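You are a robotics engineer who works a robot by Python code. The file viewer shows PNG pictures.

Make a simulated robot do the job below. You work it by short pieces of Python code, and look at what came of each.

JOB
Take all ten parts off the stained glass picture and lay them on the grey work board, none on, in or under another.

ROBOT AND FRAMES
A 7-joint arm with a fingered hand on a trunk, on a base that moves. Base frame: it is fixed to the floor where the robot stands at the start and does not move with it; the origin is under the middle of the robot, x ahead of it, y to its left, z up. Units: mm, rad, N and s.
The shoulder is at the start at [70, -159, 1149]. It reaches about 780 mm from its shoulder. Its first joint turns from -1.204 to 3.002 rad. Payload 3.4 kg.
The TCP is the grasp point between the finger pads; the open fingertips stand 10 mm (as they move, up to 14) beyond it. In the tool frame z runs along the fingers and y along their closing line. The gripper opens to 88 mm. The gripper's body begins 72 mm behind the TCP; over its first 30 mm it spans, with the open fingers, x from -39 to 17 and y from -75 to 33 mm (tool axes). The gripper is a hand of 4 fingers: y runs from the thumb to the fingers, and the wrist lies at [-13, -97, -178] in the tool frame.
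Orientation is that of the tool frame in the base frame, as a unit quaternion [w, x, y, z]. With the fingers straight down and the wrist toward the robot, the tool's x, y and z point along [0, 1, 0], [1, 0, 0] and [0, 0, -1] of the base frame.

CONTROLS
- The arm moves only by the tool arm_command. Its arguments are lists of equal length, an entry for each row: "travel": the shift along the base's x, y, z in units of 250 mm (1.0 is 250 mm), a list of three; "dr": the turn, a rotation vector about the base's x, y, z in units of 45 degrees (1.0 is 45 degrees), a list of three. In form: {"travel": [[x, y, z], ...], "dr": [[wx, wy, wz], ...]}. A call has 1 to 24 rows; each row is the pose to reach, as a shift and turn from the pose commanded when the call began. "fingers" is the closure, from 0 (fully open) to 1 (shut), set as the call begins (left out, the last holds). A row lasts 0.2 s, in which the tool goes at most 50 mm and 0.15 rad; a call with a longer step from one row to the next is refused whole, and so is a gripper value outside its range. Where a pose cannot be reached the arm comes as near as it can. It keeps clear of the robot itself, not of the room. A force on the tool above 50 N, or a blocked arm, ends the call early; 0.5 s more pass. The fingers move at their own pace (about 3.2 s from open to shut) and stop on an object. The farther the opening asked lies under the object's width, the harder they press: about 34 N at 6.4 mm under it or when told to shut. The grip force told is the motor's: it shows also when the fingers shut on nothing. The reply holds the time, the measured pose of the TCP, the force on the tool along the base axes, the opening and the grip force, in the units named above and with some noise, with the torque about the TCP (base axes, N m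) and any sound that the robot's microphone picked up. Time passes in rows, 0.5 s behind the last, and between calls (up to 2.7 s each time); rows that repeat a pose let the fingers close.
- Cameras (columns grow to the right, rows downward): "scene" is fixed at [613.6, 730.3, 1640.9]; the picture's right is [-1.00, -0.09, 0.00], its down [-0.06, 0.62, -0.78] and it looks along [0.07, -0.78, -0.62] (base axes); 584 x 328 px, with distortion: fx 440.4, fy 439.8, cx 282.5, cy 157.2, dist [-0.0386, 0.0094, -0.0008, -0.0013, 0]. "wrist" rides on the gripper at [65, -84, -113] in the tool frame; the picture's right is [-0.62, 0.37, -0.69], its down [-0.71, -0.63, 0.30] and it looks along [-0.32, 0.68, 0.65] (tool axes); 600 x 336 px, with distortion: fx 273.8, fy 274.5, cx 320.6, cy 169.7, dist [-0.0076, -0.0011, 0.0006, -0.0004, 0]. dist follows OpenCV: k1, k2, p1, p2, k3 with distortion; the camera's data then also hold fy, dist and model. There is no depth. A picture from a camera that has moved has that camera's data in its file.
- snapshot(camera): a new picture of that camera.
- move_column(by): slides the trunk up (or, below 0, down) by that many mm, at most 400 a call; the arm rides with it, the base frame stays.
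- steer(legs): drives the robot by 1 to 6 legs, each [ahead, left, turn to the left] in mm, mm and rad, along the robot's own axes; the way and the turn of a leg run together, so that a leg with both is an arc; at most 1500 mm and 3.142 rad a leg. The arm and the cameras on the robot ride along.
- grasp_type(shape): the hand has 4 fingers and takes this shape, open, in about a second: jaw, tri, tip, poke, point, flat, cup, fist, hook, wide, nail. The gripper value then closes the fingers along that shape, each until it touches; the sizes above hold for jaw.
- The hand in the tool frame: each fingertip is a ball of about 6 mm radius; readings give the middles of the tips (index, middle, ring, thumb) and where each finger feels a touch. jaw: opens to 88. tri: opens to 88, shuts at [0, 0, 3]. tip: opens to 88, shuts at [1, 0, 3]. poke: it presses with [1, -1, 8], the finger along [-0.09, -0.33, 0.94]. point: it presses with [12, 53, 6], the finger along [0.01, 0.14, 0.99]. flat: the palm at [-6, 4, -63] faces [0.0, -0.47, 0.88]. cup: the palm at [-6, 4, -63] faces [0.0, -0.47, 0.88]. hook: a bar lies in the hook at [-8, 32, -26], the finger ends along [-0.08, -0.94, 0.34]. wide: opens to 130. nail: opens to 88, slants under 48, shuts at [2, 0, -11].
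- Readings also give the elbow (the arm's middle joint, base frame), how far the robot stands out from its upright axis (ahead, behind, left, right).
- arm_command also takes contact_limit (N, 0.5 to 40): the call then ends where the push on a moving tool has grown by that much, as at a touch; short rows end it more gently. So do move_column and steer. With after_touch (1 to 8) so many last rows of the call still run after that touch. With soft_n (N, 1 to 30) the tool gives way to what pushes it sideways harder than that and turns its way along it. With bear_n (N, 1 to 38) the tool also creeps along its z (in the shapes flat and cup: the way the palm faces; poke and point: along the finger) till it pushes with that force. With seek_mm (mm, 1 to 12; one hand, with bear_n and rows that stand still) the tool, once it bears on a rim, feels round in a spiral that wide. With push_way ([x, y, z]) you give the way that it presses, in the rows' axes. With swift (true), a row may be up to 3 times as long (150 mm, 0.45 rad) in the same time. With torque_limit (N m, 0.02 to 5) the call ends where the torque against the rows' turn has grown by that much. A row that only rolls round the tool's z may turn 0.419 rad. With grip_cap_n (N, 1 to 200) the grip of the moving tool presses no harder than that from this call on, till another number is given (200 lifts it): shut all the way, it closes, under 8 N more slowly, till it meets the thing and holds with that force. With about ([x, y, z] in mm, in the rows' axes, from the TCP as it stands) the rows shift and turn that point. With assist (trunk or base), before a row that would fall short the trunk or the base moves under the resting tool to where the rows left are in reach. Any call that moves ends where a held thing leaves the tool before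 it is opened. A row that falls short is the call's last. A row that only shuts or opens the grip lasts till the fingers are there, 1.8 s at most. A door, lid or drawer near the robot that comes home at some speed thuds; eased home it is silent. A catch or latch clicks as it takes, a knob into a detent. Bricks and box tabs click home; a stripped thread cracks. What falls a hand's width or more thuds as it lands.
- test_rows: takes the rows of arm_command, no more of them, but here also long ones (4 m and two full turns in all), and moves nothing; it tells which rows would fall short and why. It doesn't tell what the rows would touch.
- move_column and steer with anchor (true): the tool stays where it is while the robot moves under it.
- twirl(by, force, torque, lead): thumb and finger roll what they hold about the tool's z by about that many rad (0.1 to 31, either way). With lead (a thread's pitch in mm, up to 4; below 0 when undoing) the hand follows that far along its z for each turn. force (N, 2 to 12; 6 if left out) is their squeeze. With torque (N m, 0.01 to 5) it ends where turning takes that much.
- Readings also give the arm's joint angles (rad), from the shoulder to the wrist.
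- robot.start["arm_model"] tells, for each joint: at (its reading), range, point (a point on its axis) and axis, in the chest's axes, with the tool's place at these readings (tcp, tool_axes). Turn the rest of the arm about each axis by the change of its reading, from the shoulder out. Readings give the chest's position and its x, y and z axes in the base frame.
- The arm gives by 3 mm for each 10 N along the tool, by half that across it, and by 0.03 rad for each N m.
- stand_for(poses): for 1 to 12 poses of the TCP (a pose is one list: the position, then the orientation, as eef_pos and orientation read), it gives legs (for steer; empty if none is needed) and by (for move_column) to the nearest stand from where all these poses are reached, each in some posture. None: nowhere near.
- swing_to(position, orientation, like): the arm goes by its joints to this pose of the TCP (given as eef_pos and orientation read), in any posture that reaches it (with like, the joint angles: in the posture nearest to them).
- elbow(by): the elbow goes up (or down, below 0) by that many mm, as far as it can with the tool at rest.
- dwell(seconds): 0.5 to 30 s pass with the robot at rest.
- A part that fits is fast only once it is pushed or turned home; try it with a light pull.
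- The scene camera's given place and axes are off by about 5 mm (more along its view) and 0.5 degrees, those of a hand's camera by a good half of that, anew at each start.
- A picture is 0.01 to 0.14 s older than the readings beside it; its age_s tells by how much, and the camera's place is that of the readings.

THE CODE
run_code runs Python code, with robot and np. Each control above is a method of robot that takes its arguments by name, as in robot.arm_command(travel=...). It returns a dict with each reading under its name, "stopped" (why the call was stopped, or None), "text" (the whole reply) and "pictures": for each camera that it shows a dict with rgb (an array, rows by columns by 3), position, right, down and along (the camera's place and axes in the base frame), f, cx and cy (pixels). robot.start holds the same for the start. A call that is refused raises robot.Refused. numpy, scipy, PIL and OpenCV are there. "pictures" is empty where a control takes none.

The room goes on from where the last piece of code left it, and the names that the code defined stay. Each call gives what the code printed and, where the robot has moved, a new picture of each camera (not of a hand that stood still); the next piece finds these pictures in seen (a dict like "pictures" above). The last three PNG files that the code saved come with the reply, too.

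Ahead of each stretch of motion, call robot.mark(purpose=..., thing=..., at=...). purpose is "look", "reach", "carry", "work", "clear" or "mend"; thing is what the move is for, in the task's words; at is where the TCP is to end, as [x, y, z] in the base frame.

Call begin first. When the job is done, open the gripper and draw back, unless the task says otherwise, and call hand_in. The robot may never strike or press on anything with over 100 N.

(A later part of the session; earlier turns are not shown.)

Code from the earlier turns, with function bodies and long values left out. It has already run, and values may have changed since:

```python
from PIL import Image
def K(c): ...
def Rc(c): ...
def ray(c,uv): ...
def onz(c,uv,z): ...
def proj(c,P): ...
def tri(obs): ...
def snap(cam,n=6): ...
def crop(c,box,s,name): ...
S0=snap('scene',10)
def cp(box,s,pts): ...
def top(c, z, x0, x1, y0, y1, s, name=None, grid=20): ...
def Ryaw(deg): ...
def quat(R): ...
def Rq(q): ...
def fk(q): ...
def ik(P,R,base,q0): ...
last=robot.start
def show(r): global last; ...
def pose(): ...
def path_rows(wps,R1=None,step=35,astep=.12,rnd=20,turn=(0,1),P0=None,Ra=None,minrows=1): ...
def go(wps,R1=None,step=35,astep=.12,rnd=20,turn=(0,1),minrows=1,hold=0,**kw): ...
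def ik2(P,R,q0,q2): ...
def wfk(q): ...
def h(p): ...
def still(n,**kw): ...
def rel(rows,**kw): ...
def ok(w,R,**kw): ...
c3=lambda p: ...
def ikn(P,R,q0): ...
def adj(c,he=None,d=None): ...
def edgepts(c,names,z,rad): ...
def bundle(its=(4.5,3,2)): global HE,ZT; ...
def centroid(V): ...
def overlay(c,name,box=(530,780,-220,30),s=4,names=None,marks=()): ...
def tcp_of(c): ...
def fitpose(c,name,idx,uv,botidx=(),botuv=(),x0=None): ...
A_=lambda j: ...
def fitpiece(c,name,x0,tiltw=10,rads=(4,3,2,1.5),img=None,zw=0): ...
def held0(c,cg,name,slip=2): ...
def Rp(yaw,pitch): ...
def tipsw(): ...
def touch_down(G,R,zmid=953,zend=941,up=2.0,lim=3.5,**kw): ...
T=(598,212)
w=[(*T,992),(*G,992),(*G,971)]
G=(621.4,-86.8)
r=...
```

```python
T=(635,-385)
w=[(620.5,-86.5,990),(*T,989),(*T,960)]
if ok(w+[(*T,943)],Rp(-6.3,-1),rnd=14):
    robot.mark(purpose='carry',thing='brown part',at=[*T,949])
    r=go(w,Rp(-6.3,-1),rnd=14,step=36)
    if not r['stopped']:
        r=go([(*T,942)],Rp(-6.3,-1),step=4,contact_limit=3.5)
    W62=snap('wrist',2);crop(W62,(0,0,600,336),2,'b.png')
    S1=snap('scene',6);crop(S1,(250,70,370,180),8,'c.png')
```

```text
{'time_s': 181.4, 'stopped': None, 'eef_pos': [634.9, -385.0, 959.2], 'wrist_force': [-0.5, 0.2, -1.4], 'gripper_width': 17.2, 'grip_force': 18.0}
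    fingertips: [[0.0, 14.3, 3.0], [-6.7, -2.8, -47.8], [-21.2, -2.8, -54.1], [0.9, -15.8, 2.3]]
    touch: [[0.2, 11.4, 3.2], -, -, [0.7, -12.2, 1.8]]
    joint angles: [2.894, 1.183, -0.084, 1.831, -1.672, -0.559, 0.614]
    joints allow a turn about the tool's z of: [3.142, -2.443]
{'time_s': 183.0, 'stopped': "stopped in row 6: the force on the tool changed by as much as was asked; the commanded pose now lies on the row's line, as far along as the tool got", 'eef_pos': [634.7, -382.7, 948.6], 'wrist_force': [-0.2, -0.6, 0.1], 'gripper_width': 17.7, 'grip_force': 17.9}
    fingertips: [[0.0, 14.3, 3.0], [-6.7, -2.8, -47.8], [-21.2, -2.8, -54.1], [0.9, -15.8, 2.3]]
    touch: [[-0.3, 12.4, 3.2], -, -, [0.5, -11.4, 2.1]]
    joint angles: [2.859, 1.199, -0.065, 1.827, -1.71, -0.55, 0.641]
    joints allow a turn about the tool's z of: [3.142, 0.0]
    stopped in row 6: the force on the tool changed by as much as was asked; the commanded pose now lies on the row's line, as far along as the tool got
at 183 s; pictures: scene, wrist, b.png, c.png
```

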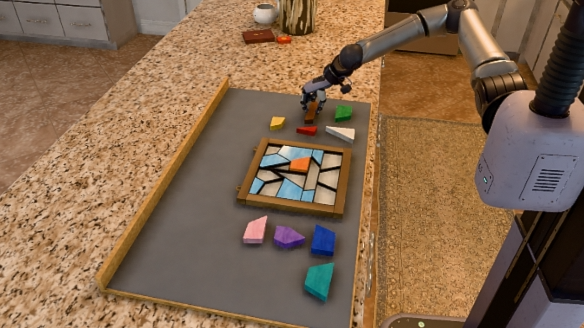

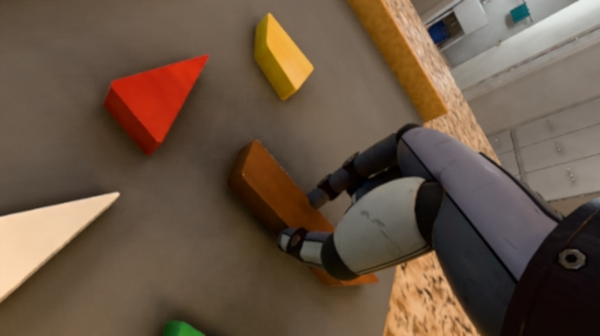

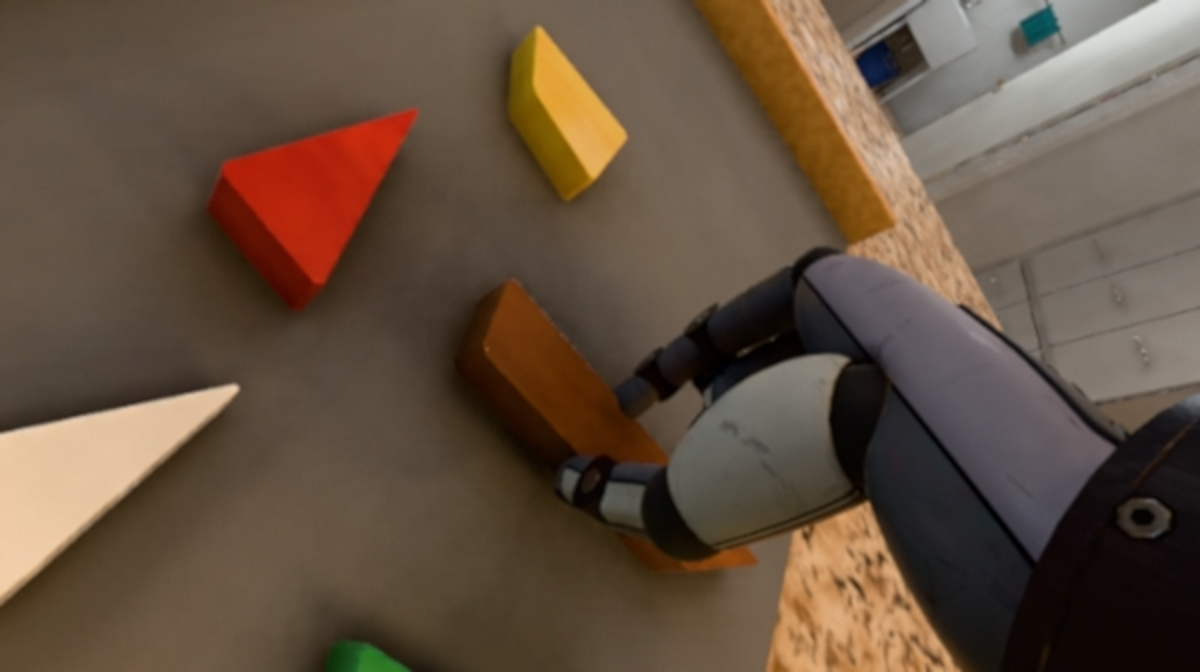

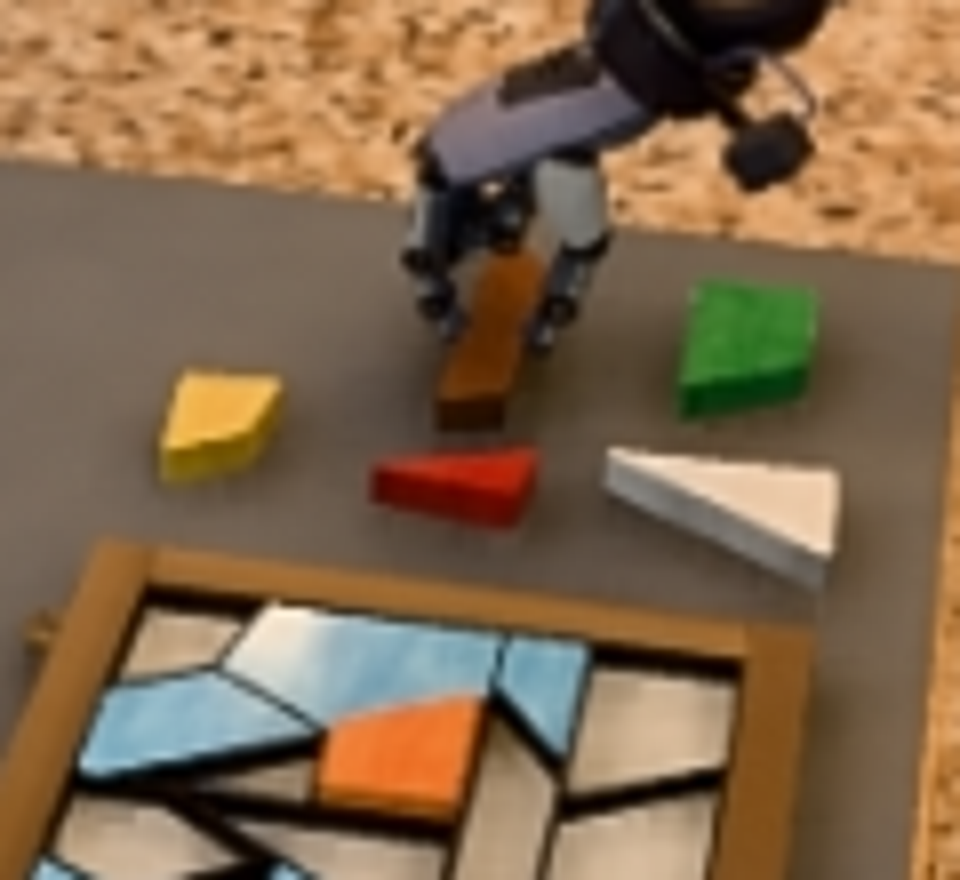

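```python
G=(656.5,-117)
w=[(634.7,-382.7,990),(*G,990),(*G,971)]
if ok(w+[(*G,953)],Rp(-6.2,-1),rnd=18):
    robot.mark(purpose='clear',thing='brown part',at=[635,-383,985])
    still(1,fingers=0.42)
    robot.mark(purpose='reach',thing='orange part',at=[*G,956])
    go(w,Rp(-6.2,-1),rnd=18,hold=1)
    tipsw()
    W63=snap('wrist',6);print(tcp_of(W63)[0])
    p,R=pose();overlay(adj(W63),'b.png',(590,730,-190,-50),7,['orange'],np.array(last['fingertips'])[[0,3]]@R.T+p)
```

```text
{'time_s': 184.6, 'stopped': None, 'eef_pos': [634.8, -382.7, 948.4], 'wrist_force': [-0.2, 0.7, 0.4], 'gripper_width': 50.1, 'grip_force': 0.0}
    mean force: [-0.31, -0.15, 0.19]
    fingertips: [[-0.1, 30.3, 2.7], [-7.0, -3.5, -39.7], [-21.4, -6.2, -47.5], [0.8, -33.4, 1.8]]
    joint angles: [2.857, 1.199, -0.065, 1.827, -1.71, -0.55, 0.641]
    joints allow a turn about the tool's z of: [3.142, 0.0]
{'time_s': 187.5, 'stopped': None, 'eef_pos': [657.9, -117.5, 971.7], 'wrist_force': [0.0, 0.3, -0.5], 'gripper_width': 50.4, 'grip_force': 0.0}
    fingertips: [[-0.1, 30.3, 2.7], [-7.0, -3.5, -39.7], [-21.4, -6.2, -47.5], [0.8, -33.4, 1.8]]
    joint angles: [2.41, 0.553, 0.536, 2.046, -1.944, -0.75, 1.672]
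    joints allow a turn about the tool's z of: [2.967, -0.524]
tips [[688.0, -121.0, 969.5], [624.8, -113.0, 969.3]]
[ 656.48530868 -118.02511423  970.8831432 ]
at 188 s; pictures: scene, wrist, b.png
```

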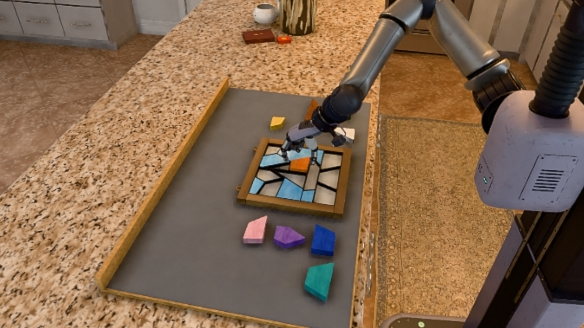

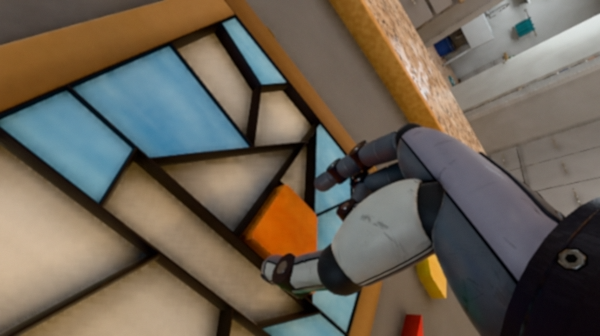

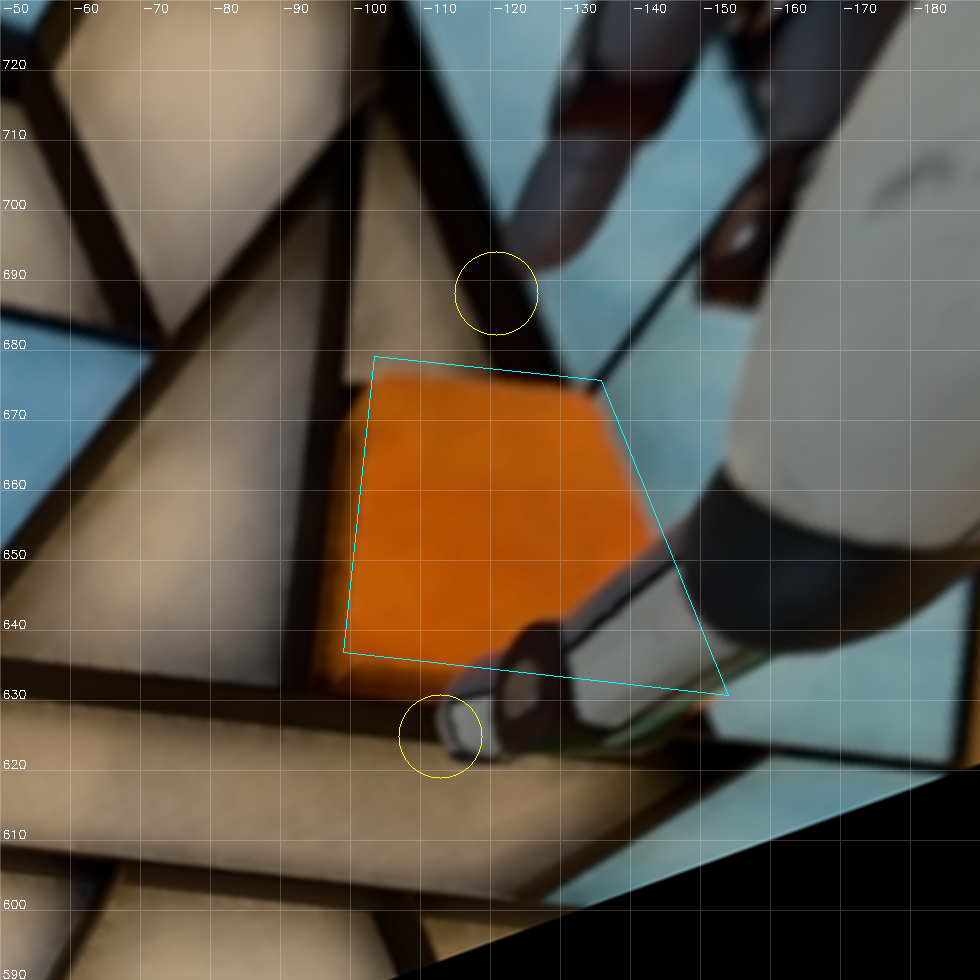

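```python
G=(656.8,-116.5);T=(722,-408)
r=touch_down(G,Rp(-6.2,-1),zmid=965,zend=955.3,up=0,lim=4)
if r['eef_pos'][2]<958:
    r=still(5,fingers=1,grip_cap_n=16);tipsw()
    F=np.array(r['wrist_force'])
    if 33<r['gripper_width']<43 and np.linalg.norm(F[:2])<5:
        robot.mark(purpose='carry',thing='orange part',at=[*T,949])
        d=F[:2]*.2
        r=rel([(*d,1.5),(*d,5),(*d,10),(*d,14)])
        W64=snap('wrist',3);crop(W64,(150,60,450,336),3,'a.png')
        w=[(*r['eef_pos'][:2],990),(*T,989),(*T,959)]
        if not r['stopped'] and r['gripper_width']>32 and ok(w+[(*T,943)],Rp(-6.2,-1),rnd=14):
            r=go(w,Rp(-6.2,-1),rnd=14,step=36)
            if not r['stopped']:
                r=go([(*T,942)],Rp(-6.2,-1),step=4,contact_limit=3.5)
            W65=snap('wrist',2);crop(W65,(0,0,600,336),2,'b.png')
            S1=snap('scene',6);crop(S1,(240,70,360,180),8,'c.png')
```

```text
{'time_s': 189.1, 'stopped': None, 'eef_pos': [656.5, -118.3, 955.3], 'wrist_force': [-0.6, 1.2, -0.4], 'gripper_width': 50.4, 'grip_force': 0.0}
    fingertips: [[-0.1, 30.3, 2.7], [-7.0, -3.5, -39.7], [-21.4, -6.2, -47.5], [0.8, -33.4, 1.8]]
    joint angles: [2.37, 0.557, 0.529, 2.046, -2.009, -0.733, 1.717]
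    joints allow a turn about the tool's z of: [2.967, -0.524]
tips [[686.7, -121.6, 953.1], [623.4, -114.0, 953.0]]
{'time_s': 191.2, 'stopped': None, 'eef_pos': [655.2, -117.3, 957.7], 'wrist_force': [-1.6, -1.3, 4.0], 'gripper_width': 35.6, 'grip_force': 14.4}
    mean force: [-0.16, -0.06, 2.65]
    fingertips: [[1.0, 22.7, 3.3], [-6.8, -3.0, -46.9], [-20.9, -4.3, -52.7], [0.3, -26.2, 2.8]]
    touch: [[1.5, 20.9, 4.0], -, -, [0.3, -23.3, 3.8]]
    joint angles: [2.372, 0.557, 0.531, 2.046, -2.005, -0.735, 1.717]
    joints allow a turn about the tool's z of: [2.967, -0.524]
tips [[677.9, -118.7, 954.8], [629.2, -114.3, 954.5]]
{'time_s': 192.4, 'stopped': None, 'eef_pos': [655.9, -118.4, 969.5], 'wrist_force': [-0.5, 0.6, -0.7], 'gripper_width': 35.1, 'grip_force': 15.9}
    fingertips: [[2.4, 23.1, 2.8], [-7.1, -1.7, -49.1], [-21.9, -4.2, -55.2], [0.3, -26.2, 2.8]]
    touch: [[1.7, 20.1, 3.1], -, -, [-0.2, -22.2, 3.2]]
    joint angles: [2.41, 0.56, 0.529, 2.047, -1.951, -0.733, 1.67]
    joints allow a turn about the tool's z of: [3.142, -0.524]
{'time_s': 195.5, 'stopped': None, 'eef_pos': [723.3, -407.8, 959.7], 'wrist_force': [0.3, -0.1, -0.2], 'gripper_width': 34.4, 'grip_force': 16.1}
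    fingertips: [[-0.1, 23.3, 3.6], [-7.1, -1.7, -49.1], [-21.9, -4.2, -55.2], [1.5, -25.9, 2.8]]
    touch: [[-0.3, 20.0, 3.6], -, -, [1.0, -22.7, 2.9]]
    joint angles: [2.286, 1.016, 0.417, 1.354, -1.25, -0.534, 0.258]
    joints allow a turn about the tool's z of: [1.92, -1.047]
{'time_s': 197.3, 'stopped': "stopped in row 6: the force on the tool changed by as much as was asked; the commanded pose now lies on the row's line, as far along as the tool got", 'eef_pos': [722.0, -408.0, 948.4], 'wrist_force': [-0.3, -0.7, 0.4], 'gripper_width': 34.6, 'grip_force': 15.7}
    fingertips: [[-0.1, 23.3, 3.6], [-7.1, -1.7, -49.1], [-21.9, -4.2, -55.2], [-1.0, -25.2, 2.2]]
    touch: [[0.2, 19.7, 3.3], -, -, [-0.5, -21.7, 1.7]]
    joint angles: [2.258, 1.028, 0.435, 1.361, -1.281, -0.517, 0.276]
    joints allow a turn about the tool's z of: [1.92, -1.047]
    stopped in row 6: the force on the tool changed by as much as was asked; the commanded pose now lies on the row's line, as far along as the tool got
at 197 s; pictures: scene, wrist, a.png, b.png, c.png
```

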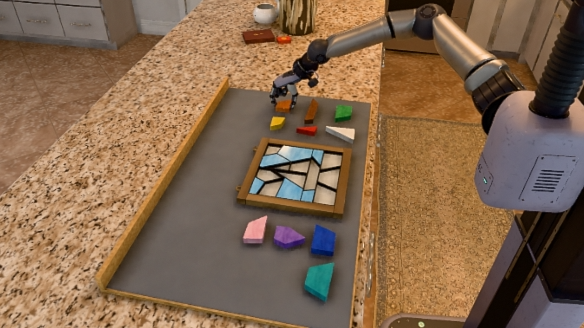

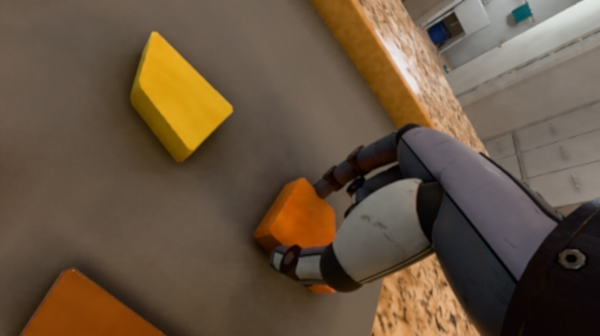

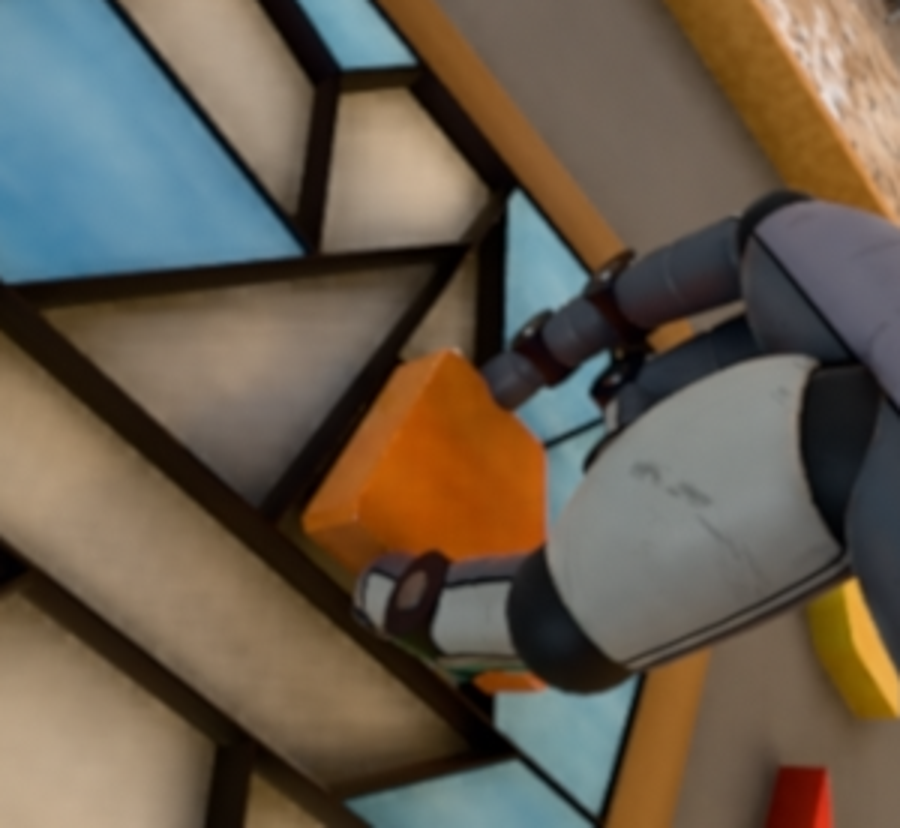

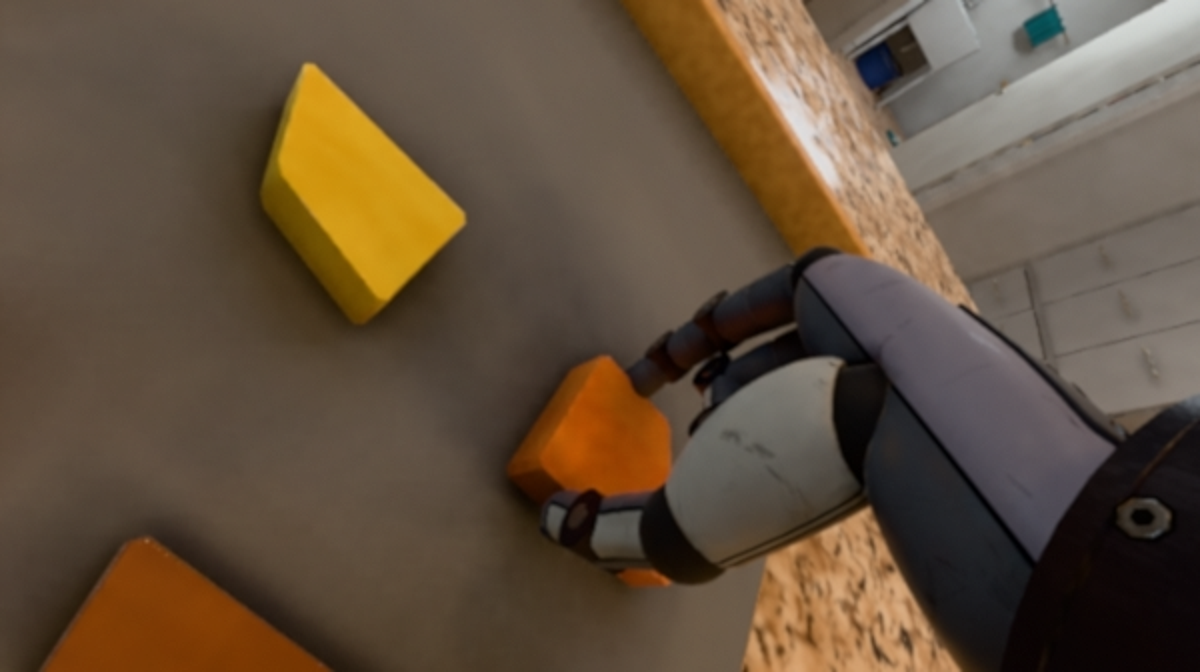

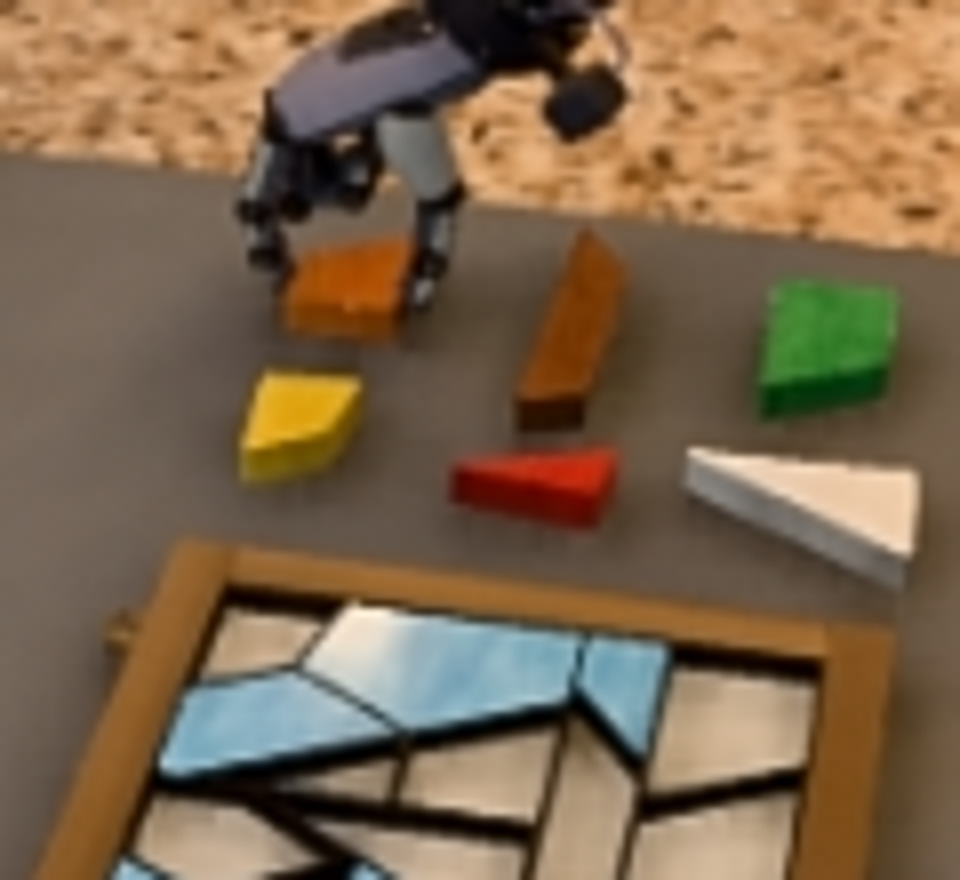

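```python
w=[(722,-408,1010),(640,-410,1075)]
if not ok(w,Rp(-6.2,-1),rnd=30): w=[(722,-408,1010),(700,-408,1070)];print(ok(w,Rp(-6.2,-1),rnd=30))
robot.mark(purpose='clear',thing='orange part',at=list(w[-1]))
still(1,fingers=0.4)
go(w,Rp(-6.2,-1),rnd=30,step=28,fingers=0)
S2=snap('scene',8);crop(S2,(190,60,400,328),4,'a.png')
top(S2,945,440,840,-540,340,1.4,'b.png',50)
Image.fromarray(((S0['rgb'].astype(int)+S2['rgb'])//2).astype(np.uint8)).crop((220,120,370,230)).resize((900,660),Image.BICUBIC).save('c.png')
```

```text
{'time_s': 198.8, 'stopped': None, 'eef_pos': [721.8, -408.1, 948.1], 'wrist_force': [1.0, 0.5, -0.2], 'gripper_width': 53.3, 'grip_force': 0.1}
    mean force: [0.3, 0.0, 0.27]
    fingertips: [[0.1, 31.5, 3.3], [-6.8, -2.7, -40.0], [-20.5, -5.9, -46.9], [0.3, -32.9, 2.6]]
    joint angles: [2.26, 1.03, 0.433, 1.363, -1.283, -0.515, 0.278]
    joints allow a turn about the tool's z of: [1.92, -1.047]
{'time_s': 201.0, 'stopped': None, 'eef_pos': [640.1, -408.7, 1075.6], 'wrist_force': [0.4, -0.3, 0.0], 'gripper_width': 79.2, 'grip_force': 0.1}
    fingertips: [[0.0, 46.7, 2.3], [-6.8, -2.7, -40.0], [-21.2, -5.8, -46.5], [-0.3, -50.3, 0.9]]
    joint angles: [2.869, 1.412, 0.463, 1.677, -1.59, -1.1, 0.309]
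    joints allow a turn about the tool's z of: [2.618, -1.745]
at 203 s; pictures: scene, wrist, a.png, b.png, c.png
```

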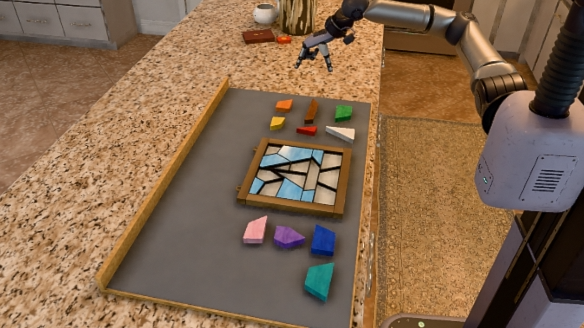

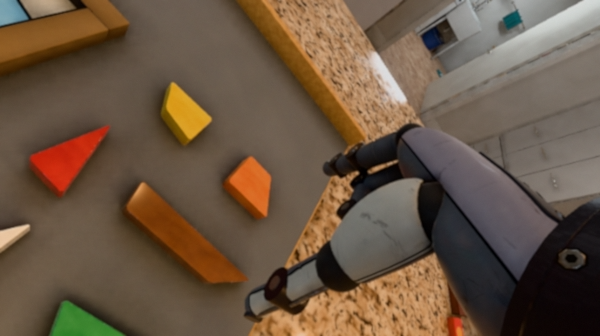

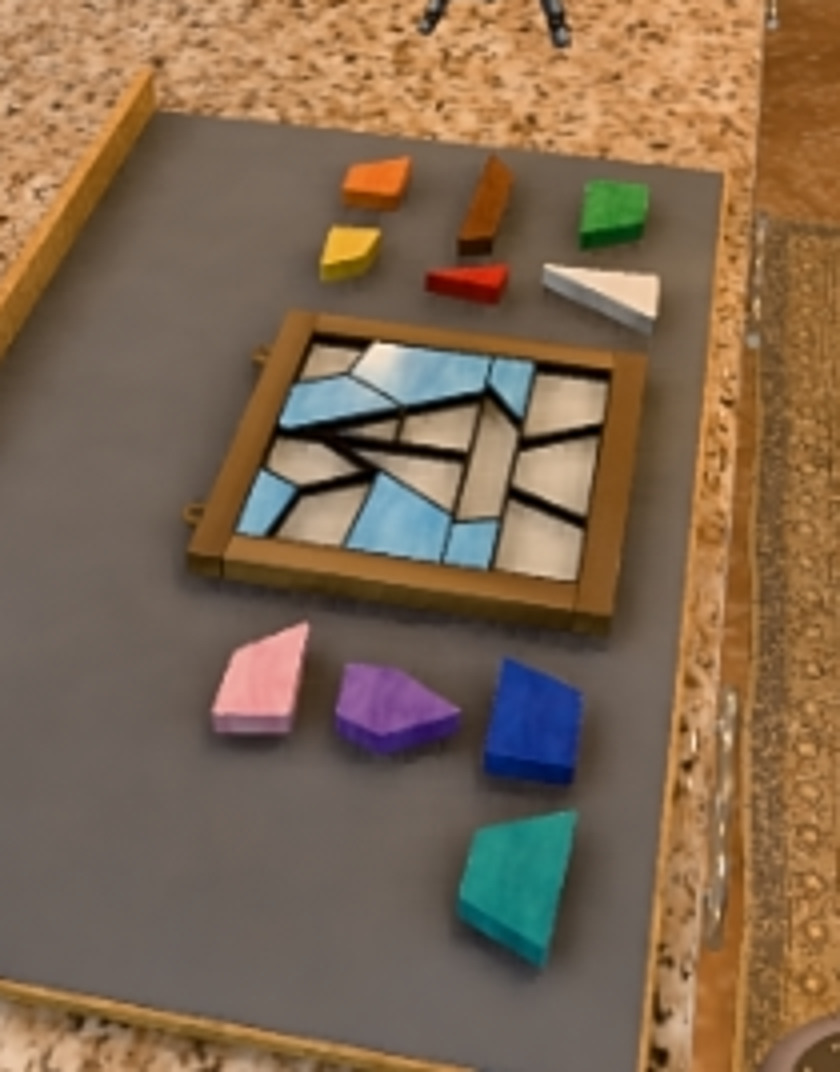

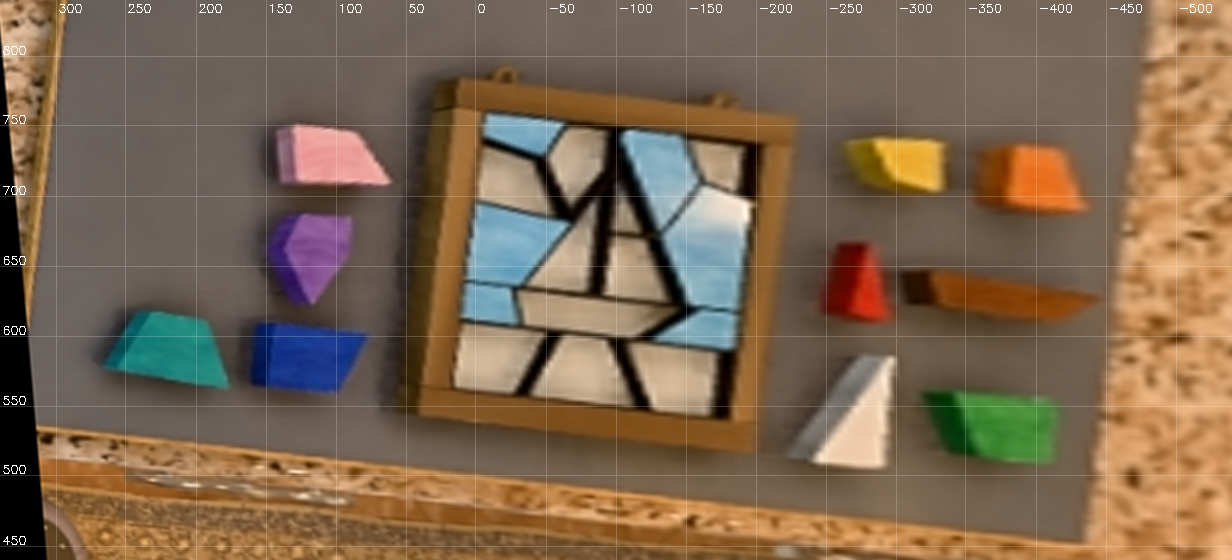

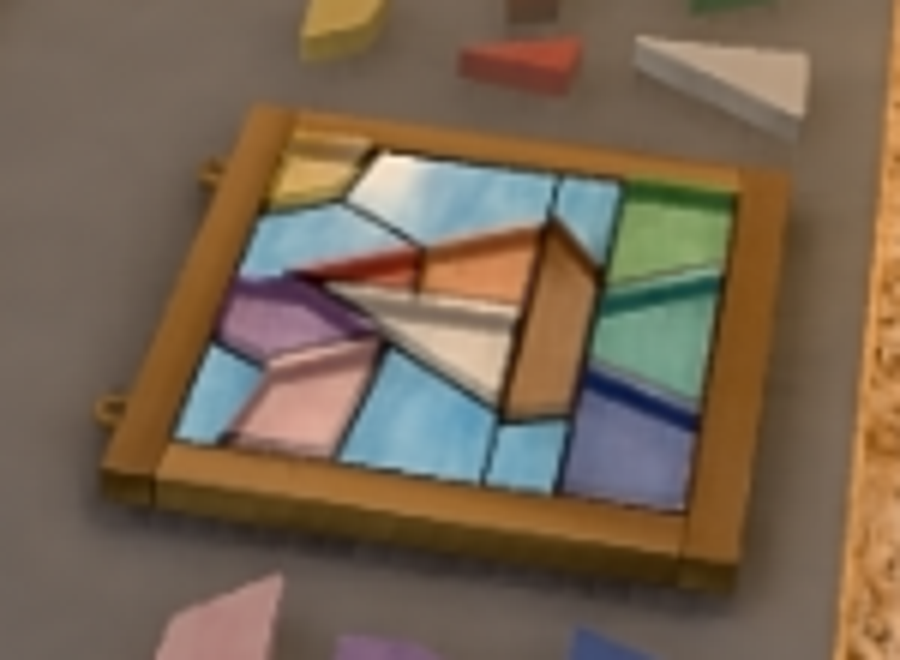

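Request:
hand_in()

```text
Handed in.
```

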